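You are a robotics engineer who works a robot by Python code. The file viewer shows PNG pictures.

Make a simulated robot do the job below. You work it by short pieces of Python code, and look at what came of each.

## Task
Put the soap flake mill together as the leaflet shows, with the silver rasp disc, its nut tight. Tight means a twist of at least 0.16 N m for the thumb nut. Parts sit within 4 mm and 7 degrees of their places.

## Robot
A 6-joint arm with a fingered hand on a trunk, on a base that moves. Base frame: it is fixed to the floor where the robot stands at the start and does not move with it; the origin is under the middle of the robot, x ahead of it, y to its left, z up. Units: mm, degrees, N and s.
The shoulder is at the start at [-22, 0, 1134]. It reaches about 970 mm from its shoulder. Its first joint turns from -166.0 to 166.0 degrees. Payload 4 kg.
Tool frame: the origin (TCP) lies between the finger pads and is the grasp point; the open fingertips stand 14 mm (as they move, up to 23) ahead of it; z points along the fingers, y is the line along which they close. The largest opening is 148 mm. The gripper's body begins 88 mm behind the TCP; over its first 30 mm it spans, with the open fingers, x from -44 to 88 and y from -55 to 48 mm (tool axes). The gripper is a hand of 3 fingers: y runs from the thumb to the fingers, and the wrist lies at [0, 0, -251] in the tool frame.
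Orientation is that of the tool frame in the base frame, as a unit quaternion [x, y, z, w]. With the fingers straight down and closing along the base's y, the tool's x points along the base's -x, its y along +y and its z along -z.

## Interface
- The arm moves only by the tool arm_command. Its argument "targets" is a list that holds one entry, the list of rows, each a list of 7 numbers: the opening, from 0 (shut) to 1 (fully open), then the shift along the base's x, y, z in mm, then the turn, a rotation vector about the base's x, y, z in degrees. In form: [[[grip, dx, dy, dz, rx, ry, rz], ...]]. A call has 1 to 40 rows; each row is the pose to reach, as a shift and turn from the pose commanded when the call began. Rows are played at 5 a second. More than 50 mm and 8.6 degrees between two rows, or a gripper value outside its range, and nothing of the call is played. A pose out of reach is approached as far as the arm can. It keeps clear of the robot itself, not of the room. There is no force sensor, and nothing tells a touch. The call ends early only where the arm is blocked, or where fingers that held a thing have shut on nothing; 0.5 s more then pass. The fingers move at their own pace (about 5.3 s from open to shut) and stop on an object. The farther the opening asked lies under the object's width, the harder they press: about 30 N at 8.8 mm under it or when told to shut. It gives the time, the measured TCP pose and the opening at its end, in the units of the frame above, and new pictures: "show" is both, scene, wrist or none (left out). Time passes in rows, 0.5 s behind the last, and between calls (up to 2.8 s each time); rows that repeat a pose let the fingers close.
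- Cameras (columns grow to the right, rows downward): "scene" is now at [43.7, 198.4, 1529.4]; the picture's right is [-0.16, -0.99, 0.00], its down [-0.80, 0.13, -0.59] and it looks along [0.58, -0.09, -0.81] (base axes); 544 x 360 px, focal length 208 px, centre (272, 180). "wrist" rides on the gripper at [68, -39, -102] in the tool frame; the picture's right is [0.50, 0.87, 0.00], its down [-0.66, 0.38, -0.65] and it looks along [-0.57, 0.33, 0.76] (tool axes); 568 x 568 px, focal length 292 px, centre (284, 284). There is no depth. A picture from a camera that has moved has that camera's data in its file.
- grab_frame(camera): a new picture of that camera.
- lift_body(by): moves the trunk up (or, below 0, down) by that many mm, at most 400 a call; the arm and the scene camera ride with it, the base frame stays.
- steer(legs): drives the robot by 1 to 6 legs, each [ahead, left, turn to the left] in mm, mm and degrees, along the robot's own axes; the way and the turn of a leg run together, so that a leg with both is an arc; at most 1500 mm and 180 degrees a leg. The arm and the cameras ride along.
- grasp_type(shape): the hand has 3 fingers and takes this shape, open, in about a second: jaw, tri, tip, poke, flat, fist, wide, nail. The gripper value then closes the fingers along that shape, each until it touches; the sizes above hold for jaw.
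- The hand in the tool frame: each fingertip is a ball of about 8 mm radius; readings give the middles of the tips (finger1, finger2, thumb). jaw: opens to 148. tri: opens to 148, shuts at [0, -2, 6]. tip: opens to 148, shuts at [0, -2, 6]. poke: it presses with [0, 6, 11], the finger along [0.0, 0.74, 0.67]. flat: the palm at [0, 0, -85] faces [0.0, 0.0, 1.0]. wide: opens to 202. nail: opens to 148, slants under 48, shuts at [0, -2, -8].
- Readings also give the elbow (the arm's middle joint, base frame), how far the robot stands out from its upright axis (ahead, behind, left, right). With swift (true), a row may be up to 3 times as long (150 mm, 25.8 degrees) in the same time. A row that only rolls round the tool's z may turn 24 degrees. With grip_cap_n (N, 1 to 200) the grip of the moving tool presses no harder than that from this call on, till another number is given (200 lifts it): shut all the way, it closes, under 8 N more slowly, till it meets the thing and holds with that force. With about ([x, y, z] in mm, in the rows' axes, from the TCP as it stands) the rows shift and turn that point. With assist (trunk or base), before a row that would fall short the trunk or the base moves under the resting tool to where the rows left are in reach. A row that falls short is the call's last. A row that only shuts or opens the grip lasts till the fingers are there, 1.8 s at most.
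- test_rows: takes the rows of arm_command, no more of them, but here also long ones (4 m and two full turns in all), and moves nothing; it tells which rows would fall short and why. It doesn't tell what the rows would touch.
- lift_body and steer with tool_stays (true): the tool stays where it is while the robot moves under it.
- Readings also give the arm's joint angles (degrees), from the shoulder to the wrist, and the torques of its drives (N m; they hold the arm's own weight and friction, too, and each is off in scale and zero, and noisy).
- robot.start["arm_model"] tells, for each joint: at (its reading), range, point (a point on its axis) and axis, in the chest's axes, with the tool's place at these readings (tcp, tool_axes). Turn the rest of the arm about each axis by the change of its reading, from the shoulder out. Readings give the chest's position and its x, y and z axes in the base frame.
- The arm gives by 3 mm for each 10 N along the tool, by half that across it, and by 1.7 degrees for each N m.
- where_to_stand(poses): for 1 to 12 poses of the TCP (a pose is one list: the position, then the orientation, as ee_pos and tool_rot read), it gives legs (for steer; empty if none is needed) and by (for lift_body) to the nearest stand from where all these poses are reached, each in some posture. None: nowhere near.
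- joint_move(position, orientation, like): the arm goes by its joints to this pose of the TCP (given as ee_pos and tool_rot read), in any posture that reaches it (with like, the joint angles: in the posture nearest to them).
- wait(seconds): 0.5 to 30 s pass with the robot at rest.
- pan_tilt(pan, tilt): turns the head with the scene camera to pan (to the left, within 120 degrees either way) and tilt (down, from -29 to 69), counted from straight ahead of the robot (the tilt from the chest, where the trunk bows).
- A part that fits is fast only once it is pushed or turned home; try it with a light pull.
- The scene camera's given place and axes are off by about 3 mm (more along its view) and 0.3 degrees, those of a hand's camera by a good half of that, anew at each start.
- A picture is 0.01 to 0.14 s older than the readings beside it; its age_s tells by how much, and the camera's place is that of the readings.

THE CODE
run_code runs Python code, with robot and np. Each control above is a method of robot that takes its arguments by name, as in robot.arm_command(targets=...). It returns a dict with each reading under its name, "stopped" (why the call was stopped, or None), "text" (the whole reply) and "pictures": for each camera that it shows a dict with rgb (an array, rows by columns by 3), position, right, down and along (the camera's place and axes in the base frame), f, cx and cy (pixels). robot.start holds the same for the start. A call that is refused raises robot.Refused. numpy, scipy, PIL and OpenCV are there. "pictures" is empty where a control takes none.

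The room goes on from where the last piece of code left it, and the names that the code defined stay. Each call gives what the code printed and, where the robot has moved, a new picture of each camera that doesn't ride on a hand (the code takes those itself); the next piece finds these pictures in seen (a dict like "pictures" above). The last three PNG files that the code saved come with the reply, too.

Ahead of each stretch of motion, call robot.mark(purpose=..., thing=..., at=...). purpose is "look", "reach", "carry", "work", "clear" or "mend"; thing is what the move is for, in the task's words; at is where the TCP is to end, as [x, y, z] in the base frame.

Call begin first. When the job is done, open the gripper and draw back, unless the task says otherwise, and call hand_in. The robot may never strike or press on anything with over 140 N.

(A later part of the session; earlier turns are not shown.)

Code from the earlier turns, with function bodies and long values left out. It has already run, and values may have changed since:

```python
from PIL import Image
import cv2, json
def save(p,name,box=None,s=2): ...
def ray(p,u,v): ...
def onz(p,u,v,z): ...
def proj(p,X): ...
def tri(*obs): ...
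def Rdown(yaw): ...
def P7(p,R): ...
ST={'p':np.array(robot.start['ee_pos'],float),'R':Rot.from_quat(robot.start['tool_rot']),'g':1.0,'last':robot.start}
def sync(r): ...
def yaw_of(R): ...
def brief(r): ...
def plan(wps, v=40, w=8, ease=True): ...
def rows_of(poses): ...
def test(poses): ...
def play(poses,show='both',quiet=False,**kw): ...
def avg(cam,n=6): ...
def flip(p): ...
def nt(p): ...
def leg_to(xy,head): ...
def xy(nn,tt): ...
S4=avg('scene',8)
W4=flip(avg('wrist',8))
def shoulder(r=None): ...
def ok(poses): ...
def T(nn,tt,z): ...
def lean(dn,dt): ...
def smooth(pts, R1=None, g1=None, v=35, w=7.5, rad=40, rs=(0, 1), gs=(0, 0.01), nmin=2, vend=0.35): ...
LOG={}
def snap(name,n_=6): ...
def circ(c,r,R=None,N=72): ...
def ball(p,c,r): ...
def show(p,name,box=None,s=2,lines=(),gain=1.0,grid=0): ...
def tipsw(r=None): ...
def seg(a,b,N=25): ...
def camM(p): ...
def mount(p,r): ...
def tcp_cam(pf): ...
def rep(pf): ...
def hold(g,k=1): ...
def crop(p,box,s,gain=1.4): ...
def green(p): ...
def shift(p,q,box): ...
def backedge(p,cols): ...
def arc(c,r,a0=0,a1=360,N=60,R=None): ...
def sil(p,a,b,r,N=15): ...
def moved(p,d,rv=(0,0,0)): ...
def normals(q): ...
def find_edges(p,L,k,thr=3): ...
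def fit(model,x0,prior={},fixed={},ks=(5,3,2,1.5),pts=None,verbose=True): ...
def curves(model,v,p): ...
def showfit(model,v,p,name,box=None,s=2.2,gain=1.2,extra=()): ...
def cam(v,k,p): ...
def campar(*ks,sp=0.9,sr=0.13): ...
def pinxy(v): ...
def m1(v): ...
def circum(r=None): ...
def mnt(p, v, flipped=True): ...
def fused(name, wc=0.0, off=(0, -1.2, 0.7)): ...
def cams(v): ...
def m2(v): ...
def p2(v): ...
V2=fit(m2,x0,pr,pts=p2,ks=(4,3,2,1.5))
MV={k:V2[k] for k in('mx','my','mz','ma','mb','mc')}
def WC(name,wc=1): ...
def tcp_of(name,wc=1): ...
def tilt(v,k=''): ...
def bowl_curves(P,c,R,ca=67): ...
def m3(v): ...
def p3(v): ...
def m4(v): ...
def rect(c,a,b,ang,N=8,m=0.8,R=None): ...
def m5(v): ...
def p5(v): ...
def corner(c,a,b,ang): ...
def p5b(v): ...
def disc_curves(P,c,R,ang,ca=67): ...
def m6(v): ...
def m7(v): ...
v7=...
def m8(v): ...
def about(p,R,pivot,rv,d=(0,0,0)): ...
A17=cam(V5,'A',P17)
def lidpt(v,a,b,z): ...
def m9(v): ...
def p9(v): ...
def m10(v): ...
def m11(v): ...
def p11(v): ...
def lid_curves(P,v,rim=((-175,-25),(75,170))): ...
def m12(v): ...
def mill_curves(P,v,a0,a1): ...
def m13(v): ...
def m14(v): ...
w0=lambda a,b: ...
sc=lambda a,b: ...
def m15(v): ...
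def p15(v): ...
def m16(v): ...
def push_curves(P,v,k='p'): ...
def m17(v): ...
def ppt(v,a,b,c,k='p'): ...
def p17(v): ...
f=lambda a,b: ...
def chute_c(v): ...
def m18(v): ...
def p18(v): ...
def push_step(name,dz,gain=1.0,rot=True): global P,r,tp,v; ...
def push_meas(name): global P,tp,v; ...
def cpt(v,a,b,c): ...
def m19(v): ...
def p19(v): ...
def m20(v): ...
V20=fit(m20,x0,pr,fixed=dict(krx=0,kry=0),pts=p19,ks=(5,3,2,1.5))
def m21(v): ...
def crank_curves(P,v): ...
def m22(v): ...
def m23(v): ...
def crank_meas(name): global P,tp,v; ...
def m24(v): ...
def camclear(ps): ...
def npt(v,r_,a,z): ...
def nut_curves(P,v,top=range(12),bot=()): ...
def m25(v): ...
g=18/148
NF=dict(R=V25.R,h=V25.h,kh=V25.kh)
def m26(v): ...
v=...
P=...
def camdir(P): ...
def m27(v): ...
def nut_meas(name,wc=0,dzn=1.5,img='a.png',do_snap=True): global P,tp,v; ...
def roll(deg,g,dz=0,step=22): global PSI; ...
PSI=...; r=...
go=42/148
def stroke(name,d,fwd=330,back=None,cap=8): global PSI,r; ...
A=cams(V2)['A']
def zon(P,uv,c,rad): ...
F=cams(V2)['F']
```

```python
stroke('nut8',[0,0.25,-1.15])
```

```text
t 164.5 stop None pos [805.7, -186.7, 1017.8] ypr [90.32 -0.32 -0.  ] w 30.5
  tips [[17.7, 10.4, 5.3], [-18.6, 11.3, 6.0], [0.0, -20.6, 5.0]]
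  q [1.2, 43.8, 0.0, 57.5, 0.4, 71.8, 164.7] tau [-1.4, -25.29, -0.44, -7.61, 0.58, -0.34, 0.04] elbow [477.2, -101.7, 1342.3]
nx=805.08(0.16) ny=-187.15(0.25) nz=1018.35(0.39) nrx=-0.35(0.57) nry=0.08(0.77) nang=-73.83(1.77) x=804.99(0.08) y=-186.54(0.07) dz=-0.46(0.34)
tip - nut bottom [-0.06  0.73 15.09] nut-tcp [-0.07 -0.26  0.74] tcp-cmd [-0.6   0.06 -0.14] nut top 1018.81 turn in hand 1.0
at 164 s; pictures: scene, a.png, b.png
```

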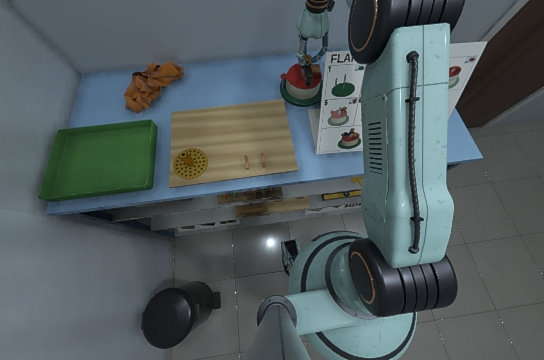

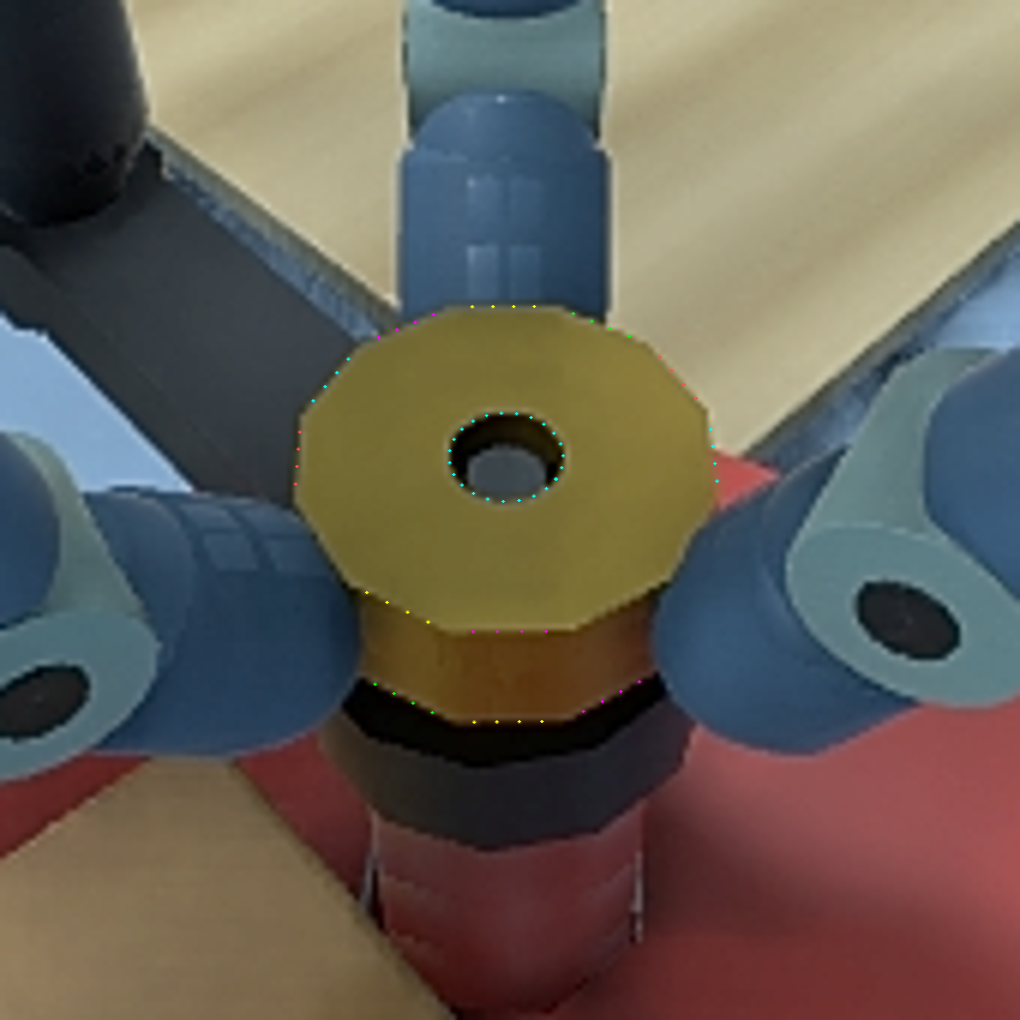

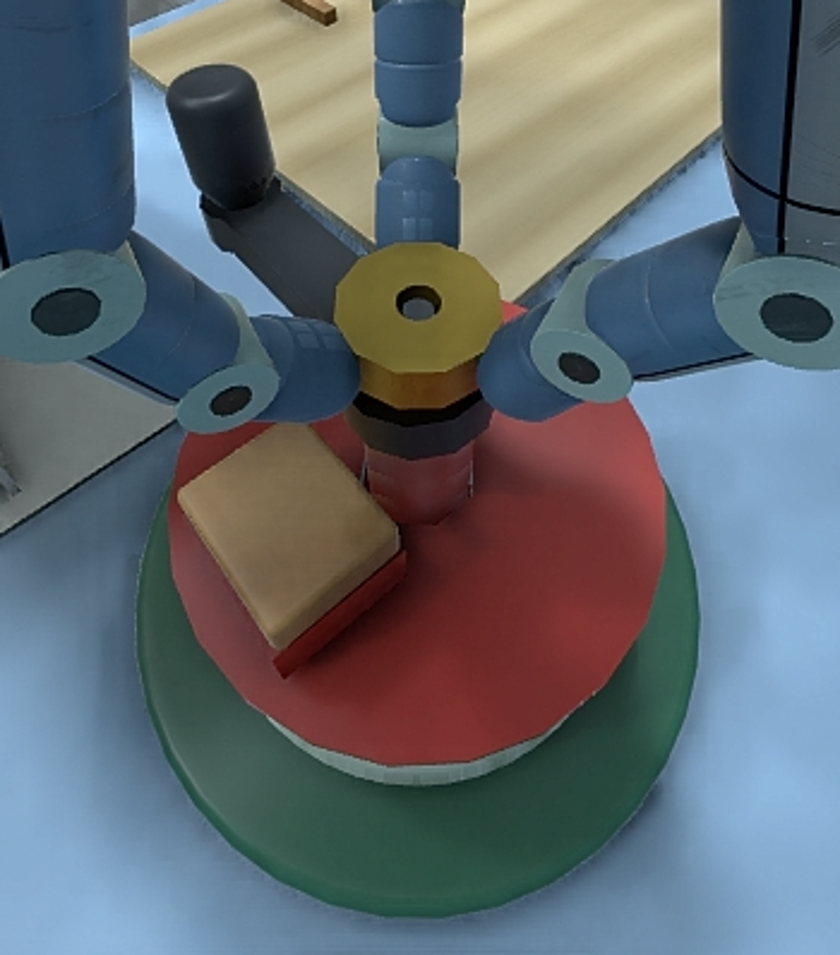

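```python
import io,contextlib
stroke('nut9',[0,0.5,-1.0],fwd=90,cap=16)
def tih(): return (v.nang-camdir(P)+30)%30-15
k=0
while abs(r['joint torques'][6])<0.13 and abs(tih())<5 and PSI>-250:
    with contextlib.redirect_stdout(io.StringIO()):
        r=play([(ST['p'],Rdown(PSI-a),g) for a in (15,30)]);PSI-=30;k+=1;nut_meas(f'nut9_{k}',dzn=1)
    print(round(PSI),r['stopped'],'tau',r['joint torques'],'in hand',round(tih(),1),'top',round(v.nz-v.dz,2),r['fingertips'])
    if r['stopped']: break
show(P,'b.png',(110,170,460,568),2.6,gain=1.5)
```

```text
t 171.2 stop None pos [805.7, -186.1, 1017.5] ypr [-29.43  -0.03  -0.11] w 30.6
  tips [[17.9, 10.6, 5.7], [-16.6, 11.3, 4.8], [0.0, -20.6, 5.0]]
  q [1.1, 43.7, 0.0, 57.8, 0.0, 71.4, -75.3] tau [1.32, -26.79, -0.31, -9.1, -0.31, -0.26, 0.0] elbow [474.6, -100.9, 1339.4]
nx=805.07(0.26) ny=-186.71(0.07) nz=1017.96(0.36) nrx=-0.05(0.78) nry=0.31(0.50) nang=-191.39(1.67) x=805.52(0.10) y=-186.71(0.10) dz=0.07(0.35)
tip - nut bottom [ 0.55  0.02 16.01] nut-tcp [-0.91 -0.17  0.92] tcp-cmd [ 0.23 -0.09  0.29] nut top 1017.89 turn in hand 3.2
-59 None tau [1.86, -26.49, -0.41, -8.19, -0.3, 0.6, 0.19] in hand 11.4 top 1018.2 [[19.8, 8.6, 5.2], [-15.7, 12.4, 4.2], [0.0, -20.6, 5.0]]
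at 172 s; pictures: scene, a.png, b.png
```

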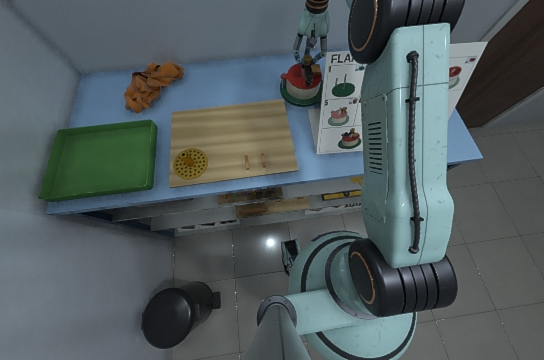

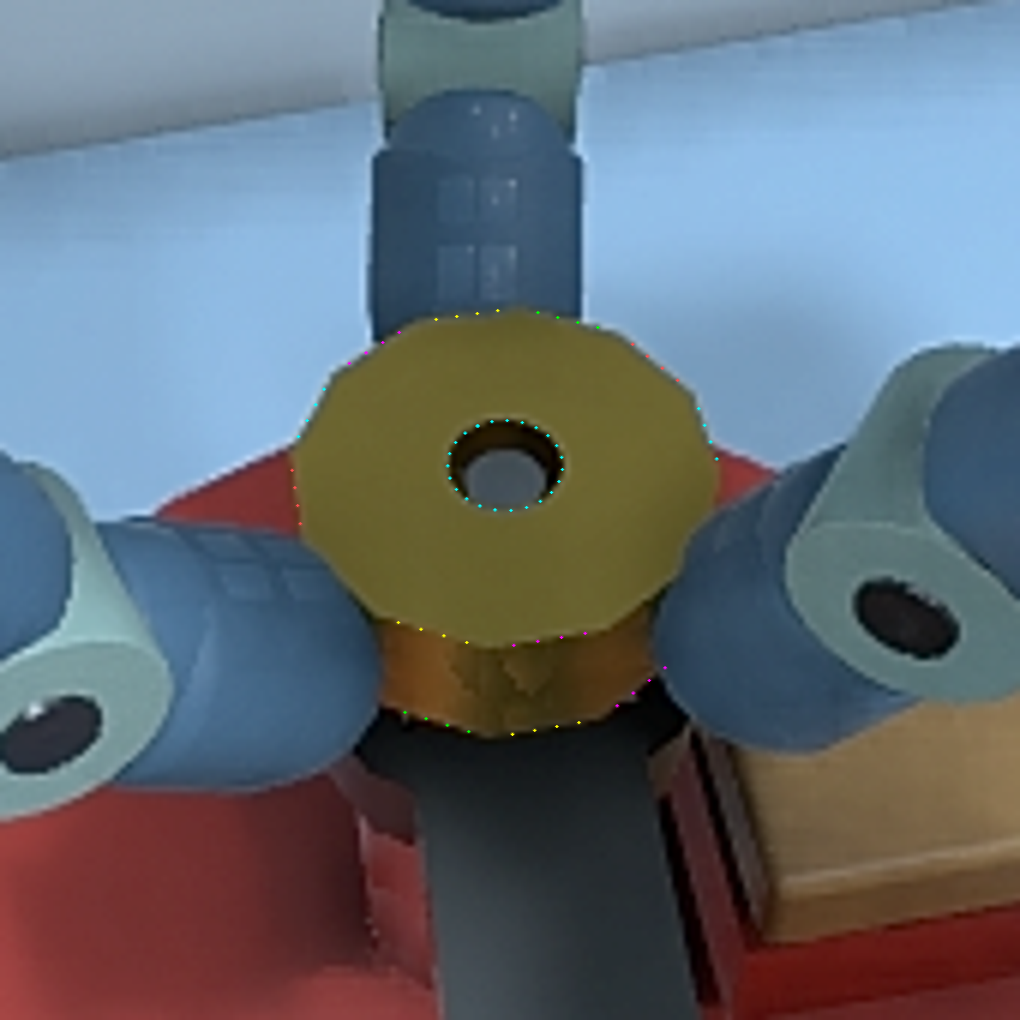

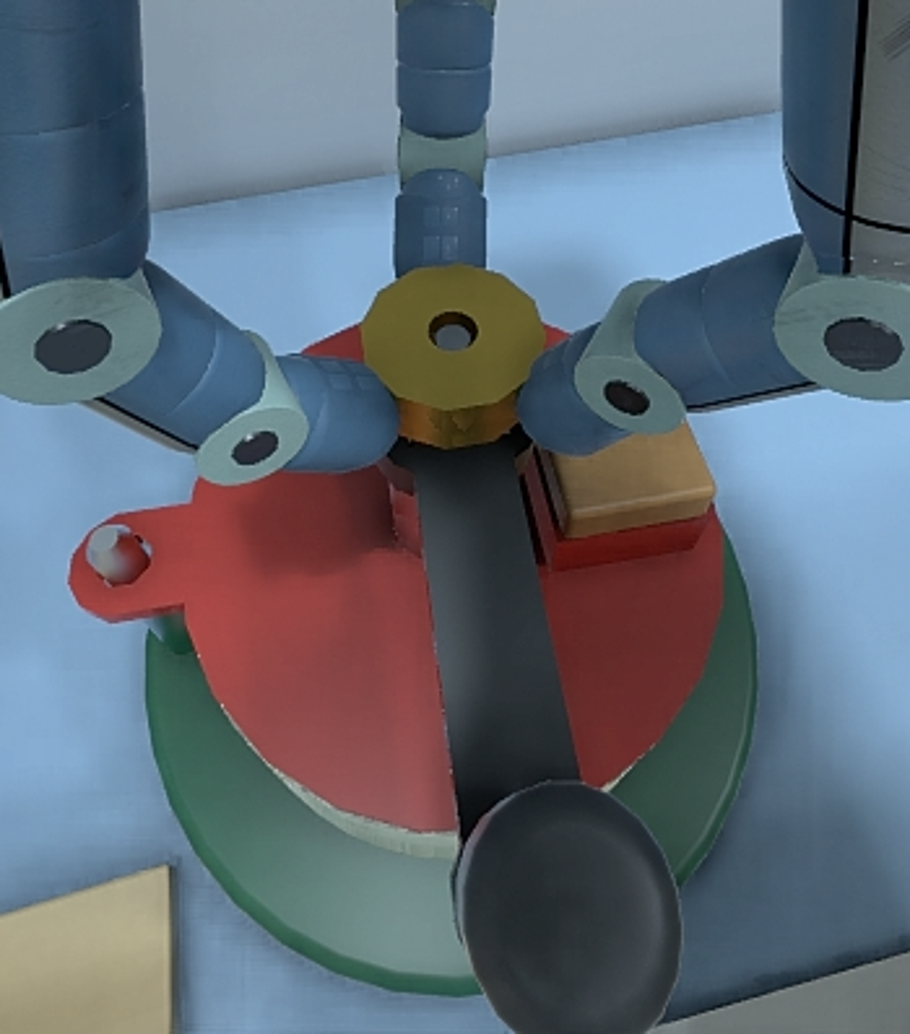

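```python
print('nut angle before',v.nang)
robot.mark(purpose='work',thing='thumb nut, tighten it',at=ST['p'].tolist())
r=play([(ST['p'],Rdown(PSI-a),g) for a in (4,8,12)],grip_cap_n=24);PSI-=12
snap('nut10');P=WC('nut10',0);tp=tcp_of('nut10',0)[0]
v=fit(m27,{k:v[k] for k in v if k not in NF}|dict(nang=v.nang-7),fixed=NF,prior=dict(nrx=(0,2),nry=(0,2),dz=(0,.7)),ks=(5,3,2,1.5));print('in hand',tih())
showfit(m27,v,LOG['nut10']['W'],'a.png',(110,170,460,568),3,gain=1.5,extra=[arc(np.r_[pinxy(v7),961.3],3.2,N=12)])
t6=np.array([LOG[k]['r']['joint torques'][6] for k in LOG if not k.startswith('nut9_') and k!='nut10']);print('idle wrist torque',t6.mean(),t6.std())
```

```text
nut angle before 147.08064514493847
t 173.0 stop None pos [807.7, -188.1, 1015.9] ypr [-70.88   0.03  -0.16] w 31.1
  tips [[18.4, 7.6, 4.8], [-15.7, 12.4, 4.2], [0.1, -21.3, 3.7]]
  q [1.2, 44.0, 0.0, 57.3, 0.0, 71.8, -34.1] tau [0.82, -26.06, -0.45, -7.79, 0.17, -0.09, 0.24] elbow [479.8, -102.6, 1338.1]
nx=805.93(0.23) ny=-188.10(0.19) nz=1017.76(0.40) nrx=0.32(0.69) nry=0.09(0.67) nang=134.96(1.76) x=806.40(0.09) y=-188.41(0.08) dz=-0.53(0.36)
in hand 10.967348568146093
idle wrist torque 0.00016666666666666677 0.04006210456556448
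at 173 s; pictures: scene, a.png
```

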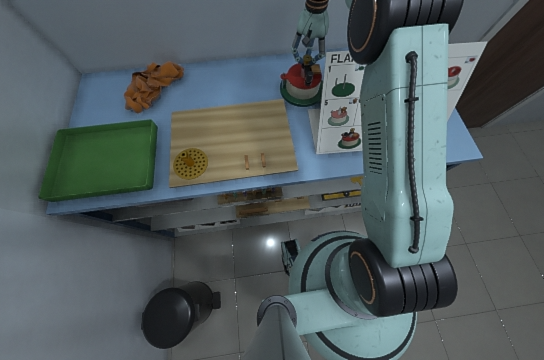

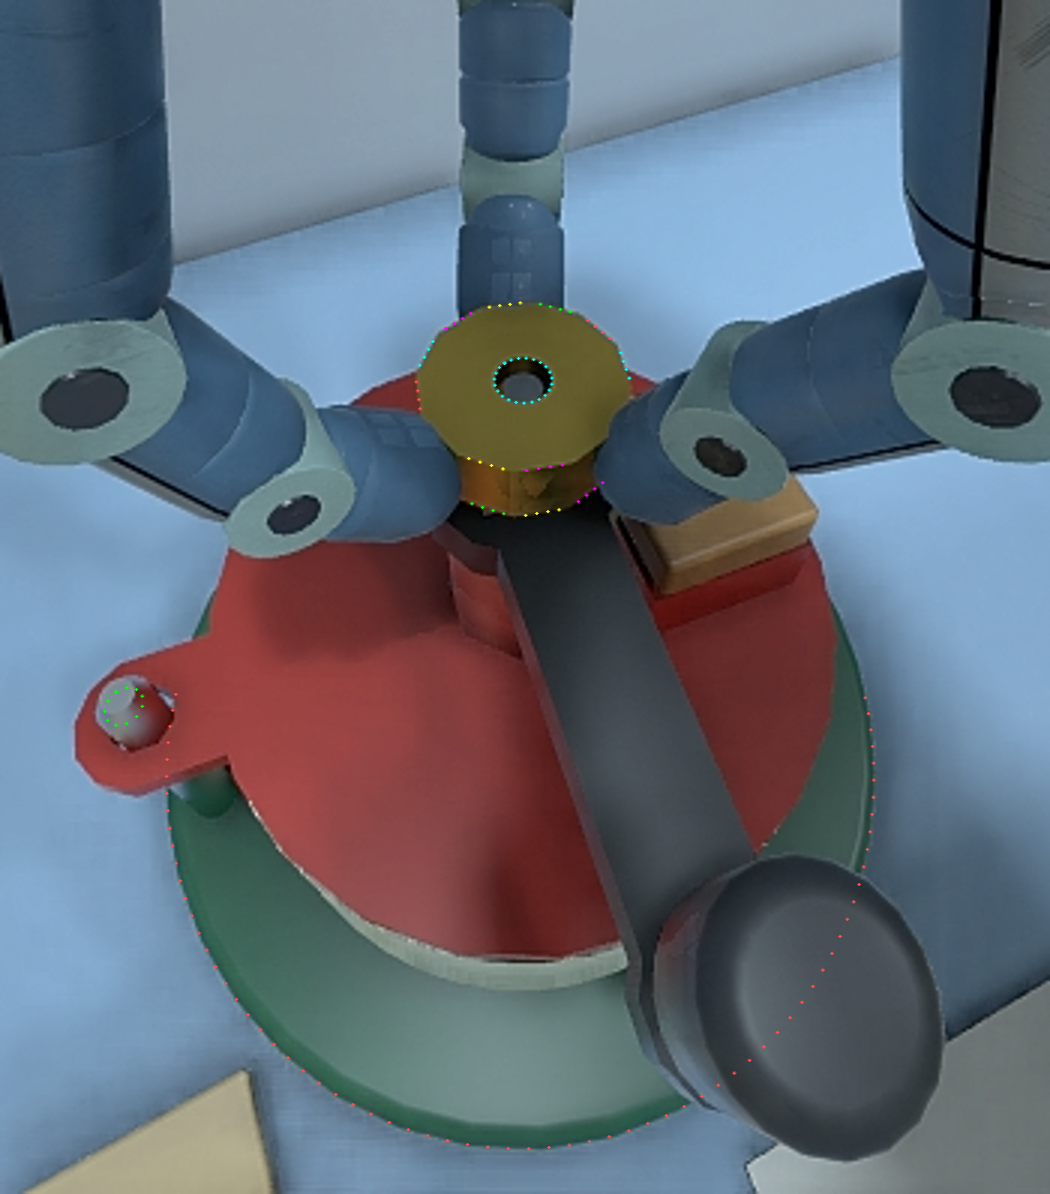

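```python
r=play([(ST['p'],Rdown(PSI-a),g) for a in (3.5,7,10)]);PSI-=10
snap('nut11');P=WC('nut11',0);tp=tcp_of('nut11',0)[0]
v=fit(m27,{k:v[k] for k in v if k not in NF}|dict(nang=v.nang-7),fixed=NF,prior=dict(nrx=(0,2),nry=(0,2),dz=(0,.7)),ks=(5,3,2,1.5));print('in hand',tih(),PSI)
showfit(m27,v,LOG['nut11']['W'],'a.png',(110,170,500,568),2.8,gain=1.5,extra=[arc(np.r_[pinxy(v7),961.3],3.2,N=12)])
```

```text
t 174.0 stop None pos [805.4, -186.1, 1015.1] ypr [-80.76  -0.24  -0.1 ] w 30.7
  tips [[17.8, 5.8, 5.0], [-16.1, 12.7, 5.4], [0.1, -21.3, 3.7]]
  q [1.0, 43.6, 0.0, 58.1, 0.0, 71.1, -23.8] tau [2.52, -25.5, -0.54, -8.0, -0.7, -0.28, 0.35] elbow [478.2, -97.5, 1341.9]
nx=805.48(0.24) ny=-187.77(0.29) nz=1016.70(0.47) nrx=-0.04(0.68) nry=0.10(0.66) nang=133.51(1.94) x=805.39(0.11) y=-188.00(0.09) dz=-0.52(0.47)
in hand -10.625136807949872 -81.39999999999998
at 174 s; pictures: scene, a.png
```

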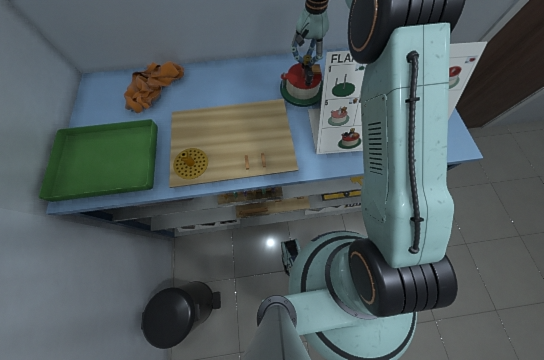

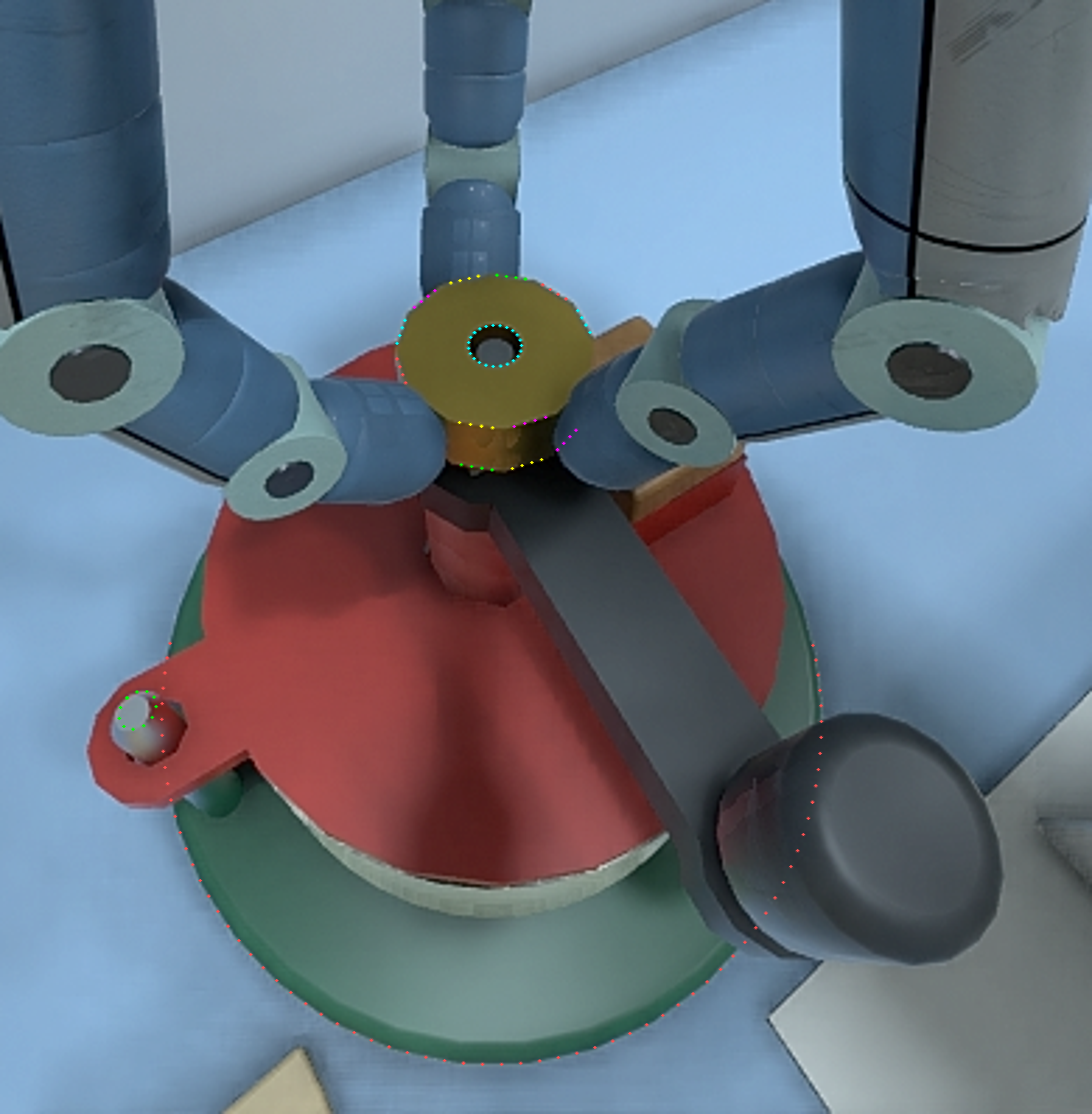

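```python
p0=ST['p'].copy();Rz=ST['R'];END=T(720,210,1130)
robot.mark(purpose='clear',thing='thumb nut and the finished mill',at=END.tolist())
r=play([(p0,Rz,44/148)]+[(p0+[0,0,k],Rz,gg) for k,gg in ((8,44/148),(22,44/148),(38,44/148),(54,1))],grip_cap_n=200);Wf,Sf=snap('final')
P=WC('final')
def mF(v):
    a=camdir(P);K=V20
    o=nut_curves(P,v,bot=(-1,0))+[(P,arc([v.x,v.y,892.4+v.dz],87.55,a-45,a+15,30)),(P,arc([v.x,v.y,892.4+v.dz],87.55,a-110,a-70,20)),(P,arc([v.x,v.y,892.4+v.dz],87.55,a+65,a+110,20))]
    o+=[(P,arc([v.lx,v.ly,v.lz],63.25,a+150,a+280,50)),(P,arc([v.lx,v.ly,v.lz-4.4],63.25,a-40,a+15,25))]
    o+=[(P,seg(cpt(v,26,9.05,0),cpt(v,54,9.05,0),15)),(P,seg(cpt(v,26,-9.05,-12),cpt(v,56,-9.05,-12),15))]
    return o
vf=fit(mF,dict(nx=805.4,ny=-187.8,nz=1018,nang=133.5,x=805.4,y=-187.8,dz=0,lx=805.4,ly=-187.8,lz=948,kx=805.4,ky=-187.8,kang=160.3),fixed=NF|dict(nrx=0,nry=0,krx=0,kry=0,kz=998),prior=dict(dz=(0,.7),kx=(805.4,.6),ky=(-187.8,.6)),ks=(4,3,2,1.5))
showfit(mF,vf,Wf,'a.png',(130,250,460,568),3.8,gain=1.5,extra=[arc(np.r_[pinxy(v7),961.3],3.2,N=12)]+rect([793.1,-221.8,975.6],18.3,15.6,-19.6))
ps=smooth([p0+[0,0,88],T(800,150,1118),END],None,1,v=28,rad=30,vend=0.4);print(len(ps),camclear(ps));o,x=ok(ps);print(x)
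```

```text
t 176.6 stop None pos [803.3, -190.4, 1070.6] ypr [-81.24  -0.25   0.06] w 146.4
  tips [[70.6, 40.9, 7.0], [-70.7, 41.4, 5.9], [-0.2, -82.3, 6.0]]
  q [1.4, 41.5, 0.0, 53.0, 0.1, 78.3, -23.7] tau [0.79, -23.14, -0.4, -7.22, -0.06, -0.04, -0.05] elbow [467.2, -101.2, 1350.7]
nx=805.67(0.20) ny=-187.00(0.23) nz=1018.65(0.60) nang=134.21(1.95) x=805.98(0.12) y=-187.39(0.08) dz=-0.08(0.34) lx=806.02(0.20) ly=-187.60(0.12) lz=948.32(0.37) kx=805.14(0.58) ky=-188.50(0.45) kang=159.58(0.57)
11 95.70064661131525
every row is in reach
at 177 s; pictures: scene, a.png
```

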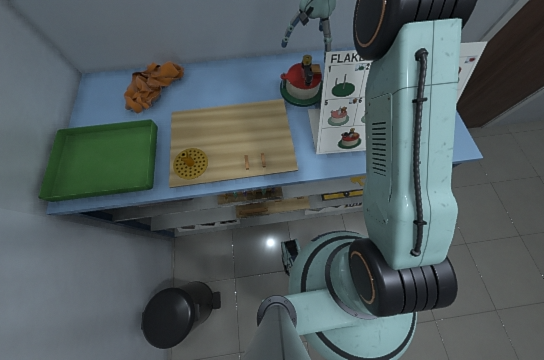

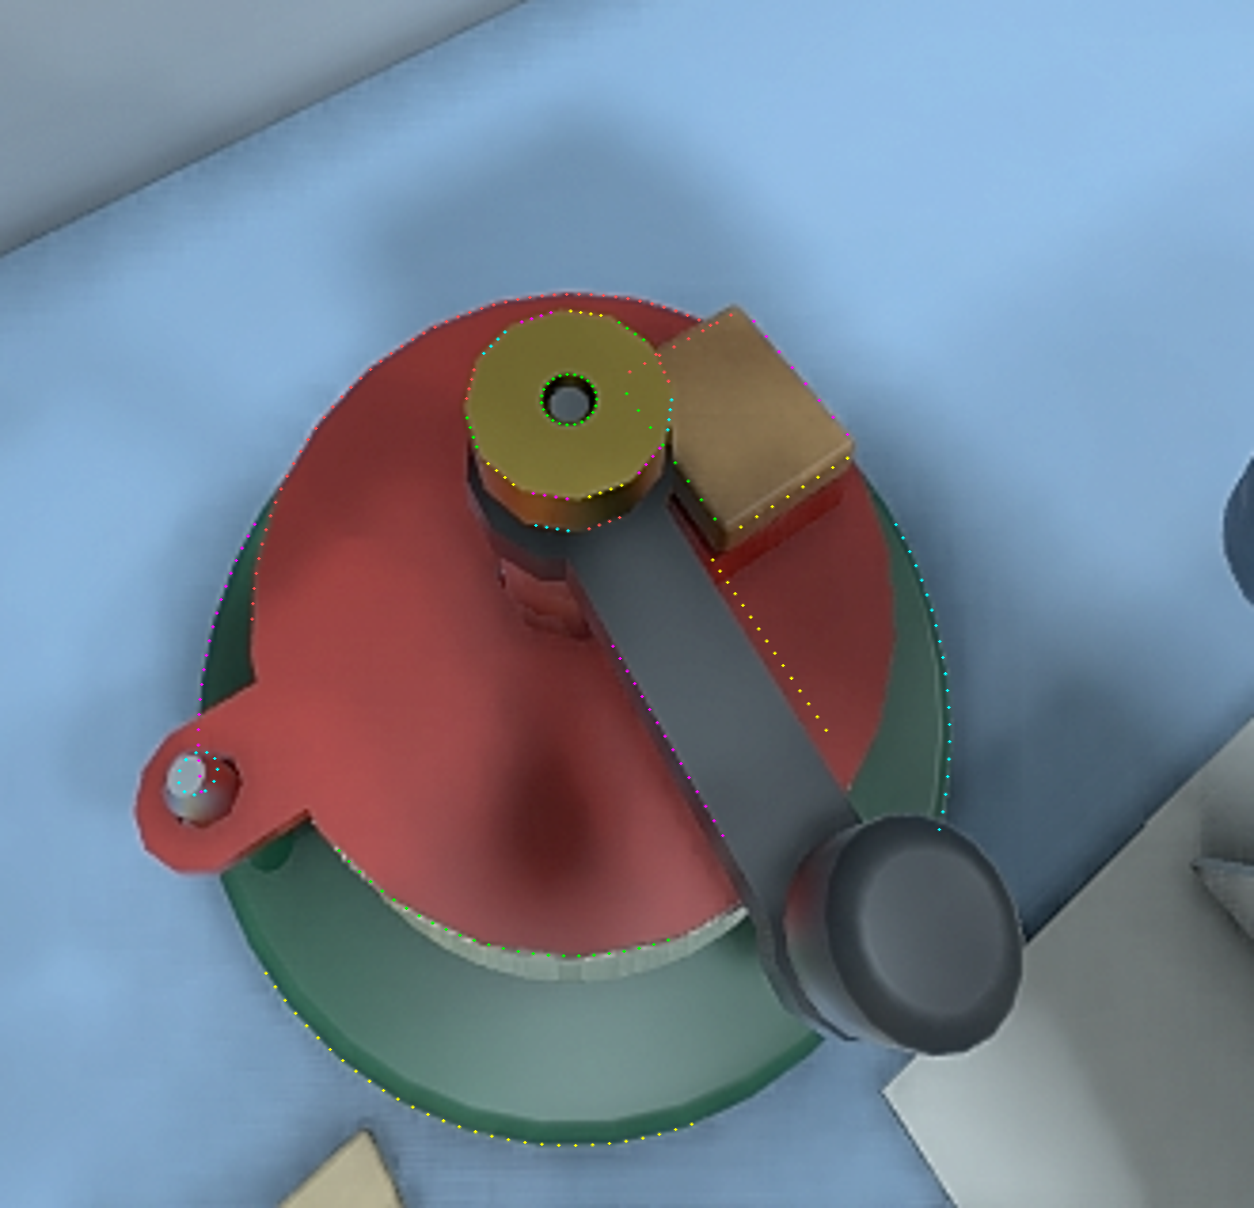

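```python
def mK(v): return [(P,seg(cpt(v,26,9.05,0),cpt(v,54,9.05,0),15)),(P,seg(cpt(v,26,-9.05,0),cpt(v,56,-9.05,0),15)),(P,seg(cpt(v,26,-9.05,-12),cpt(v,56,-9.05,-12),15)),(P,arc(cpt(v,V20.L,0,V20.kh),V20.kr,100,270,20))]
kn=onz(P,130+925/3.8,250+930/3.8,1030);a0=np.degrees(np.arctan2(kn[1]-vf.y,kn[0]-vf.x));print(kn,a0)
vk=fit(mK,dict(kx=vf.x,ky=vf.y,kang=a0,kz=998,krx=0,kry=0),prior=dict(kx=(vf.x,.6),ky=(vf.y,.6),kz=(998,1),krx=(0,1.5),kry=(0,1.5)),ks=(3,2,1.5))
pn=onz(P,130+188/3.8,250+773/3.8,961.3);print('pin angle',np.degrees(np.arctan2(pn[1]-vf.y,pn[0]-vf.x)))
showfit(mK,vk,Wf,'a.png',(230,320,420,540),5,gain=1.5)
src=np.float32([[15,817],[1024,560],[995,1013],[312,1232]])/2.2
LL=np.array([519.7,-105.8,890]);TL=np.array([671,-152.2,1141]);LR=np.array([395.3,-499,890])
G4=mnt(W4,MV);ex=(LR-LL)/np.linalg.norm(LR-LL);ey=(TL-LL)/np.linalg.norm(TL-LL)
uu,vv=np.meshgrid(np.linspace(200,420,880),np.linspace(110,-10,480));q=proj(G4,LL+uu[...,None]*ex+vv[...,None]*ey).astype(np.float32)-.5
Image.fromarray(np.clip(cv2.remap(W4['rgb'],q[...,0],q[...,1],cv2.INTER_CUBIC)*1.5,0,255).astype(np.uint8)).save('b.png')
```

```text
[ 733.94 -158.63 1030.  ] 158.23495342612497
kx=805.18(0.35) ky=-187.40(0.25) kang=158.70(0.35) kz=998.00(0.77) krx=-1.03(0.37) kry=-2.38(0.88)
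pin angle 70.32500138525003
at 177 s; pictures: a.png, b.png
```

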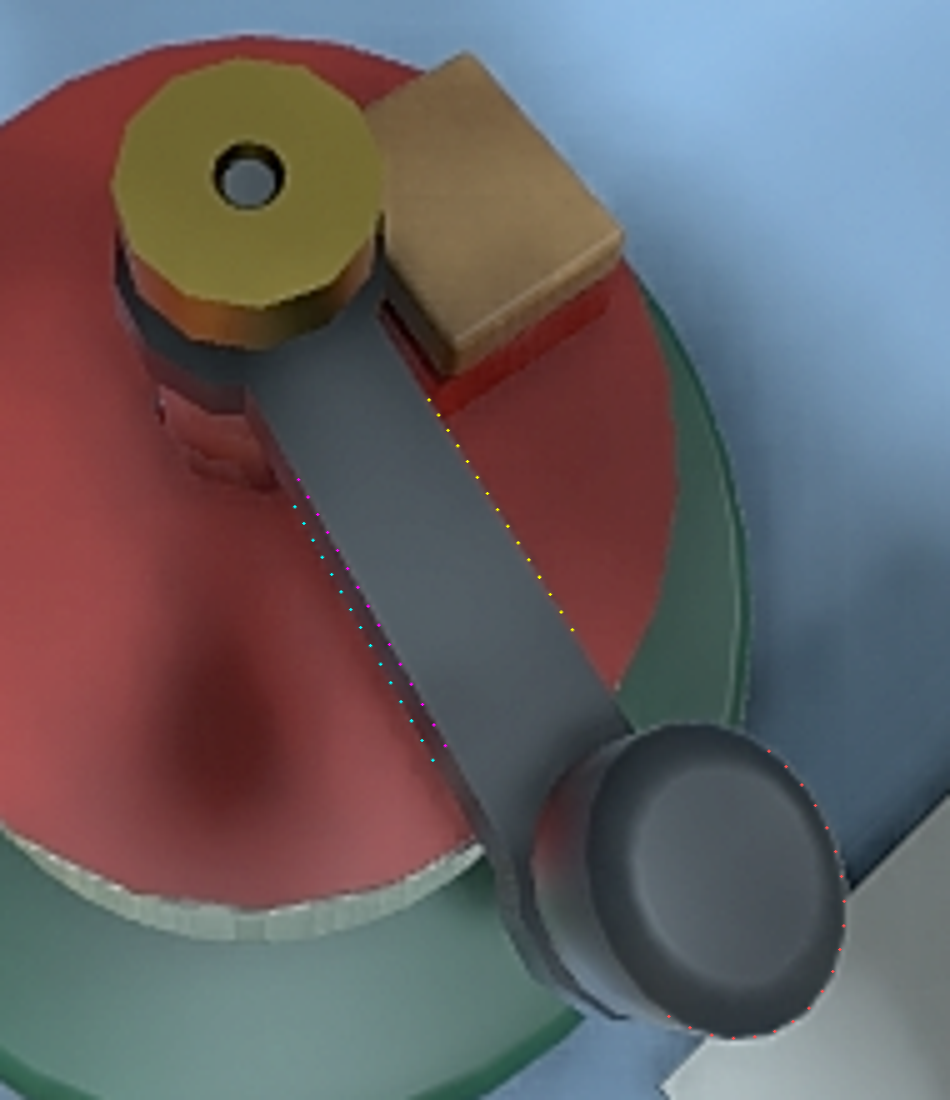

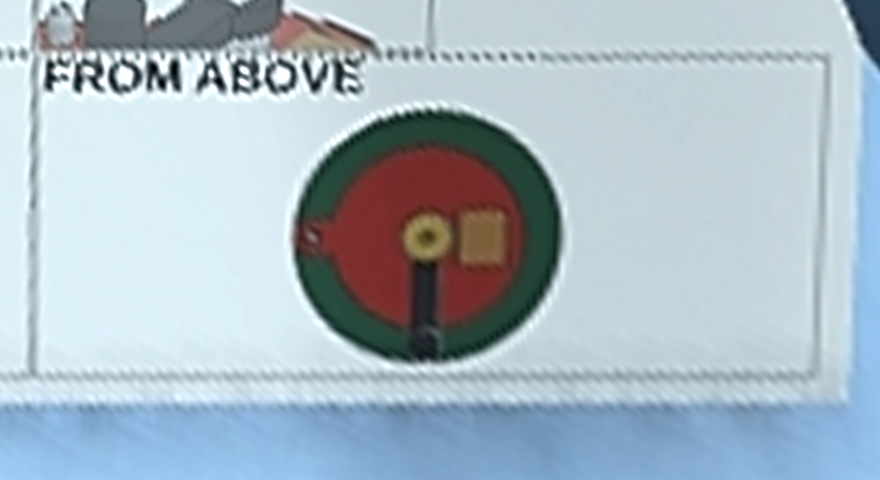

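```python
robot.mark(purpose='clear',thing='the finished mill',at=END.tolist())
r=play(ps);We,Se=snap('end')
for nm,b in dict(gold=(172,146,212,182),tray=(40,150,110,202),cloth=(122,70,160,112),leaflet=(314,110,345,157)).items():
    try: print(nm,shift(S4,Se,b))
    except Exception as e: print(nm,'hidden')
show(Se,'a.png',(30,10,400,215),3.5,gain=1.2);show(We,'b.png',None,2,gain=1.3)
```

```text
t 179.2 stop None pos [749.3, 21.2, 1129.7] ypr [-81.33  -0.15  -0.17] w 146.4
  tips [[70.6, 40.9, 7.0], [-70.7, 41.4, 5.9], [-0.5, -82.0, 4.7]]
  q [-19.0, 25.7, 0.0, 71.8, -2.5, 75.9, -2.8] tau [-0.92, -19.63, -0.44, -7.0, -0.01, -0.05, 0.05] elbow [407.0, -10.1, 1428.9]
gold (array([ 0.06, -0.04]), 0.98)
tray (array([ 0.72, -0.23]), 0.989)
cloth (array([ 0.04, -0.  ]), 0.993)
leaflet (array([ 0.05, -0.03]), 0.995)
at 179 s; pictures: scene, a.png, b.png
```

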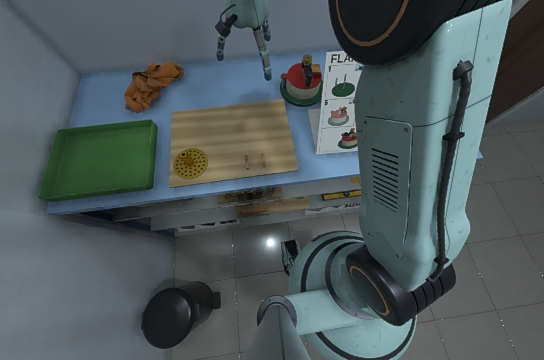

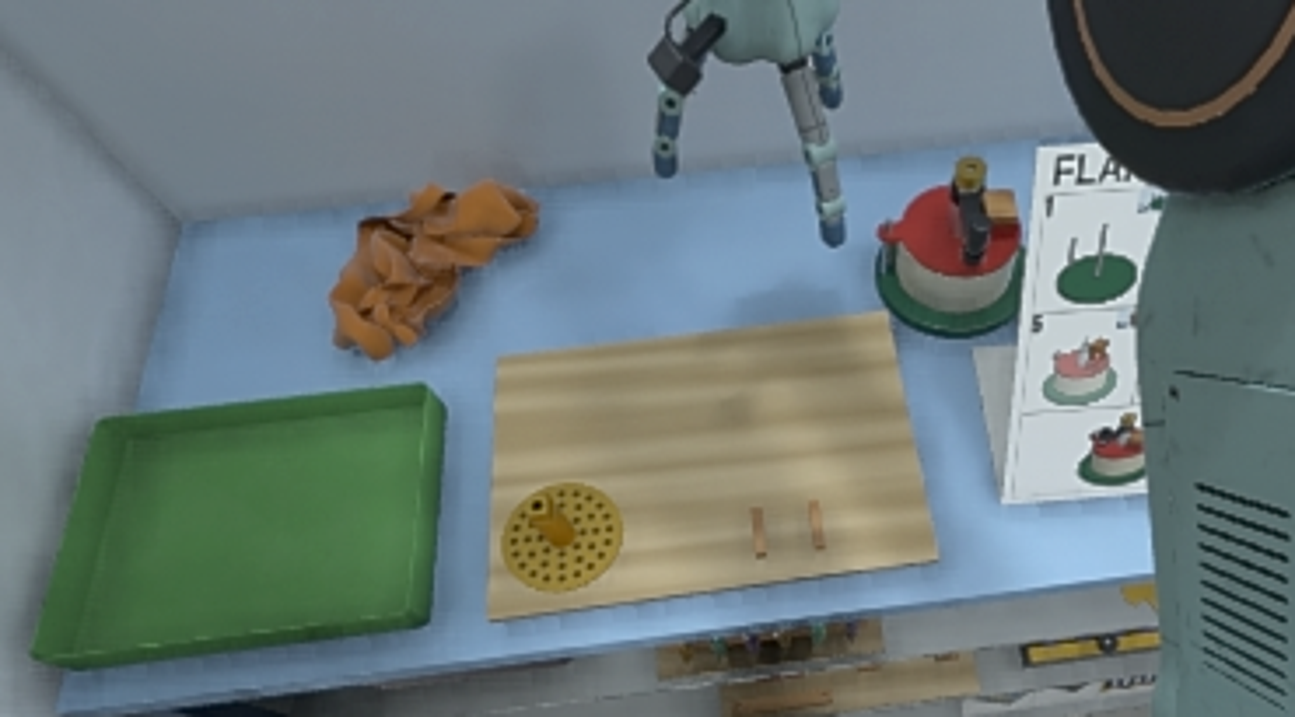

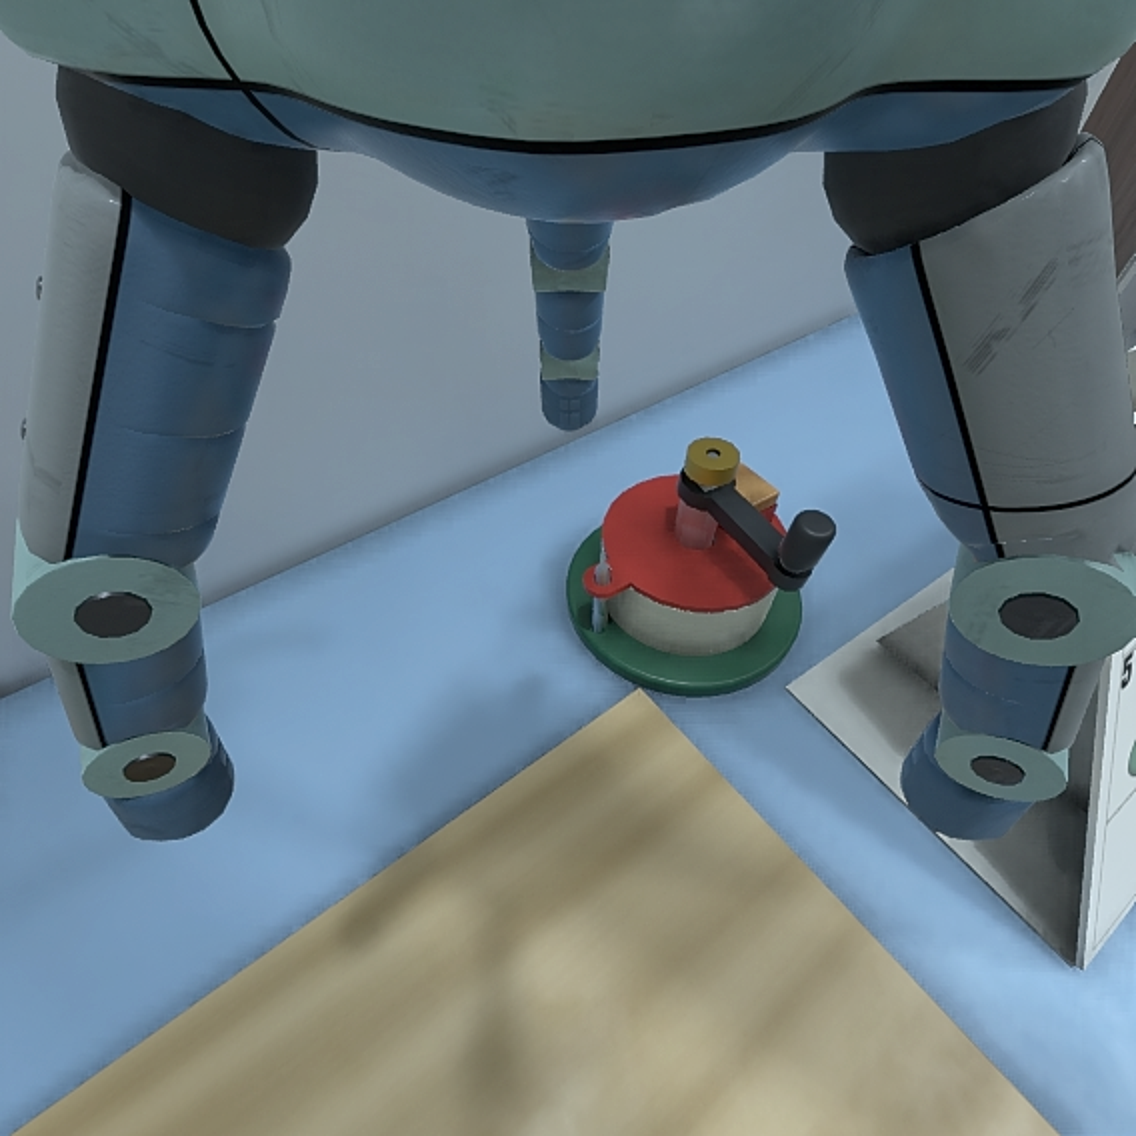

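Request:
hand_in()

```text
Handed in.
```

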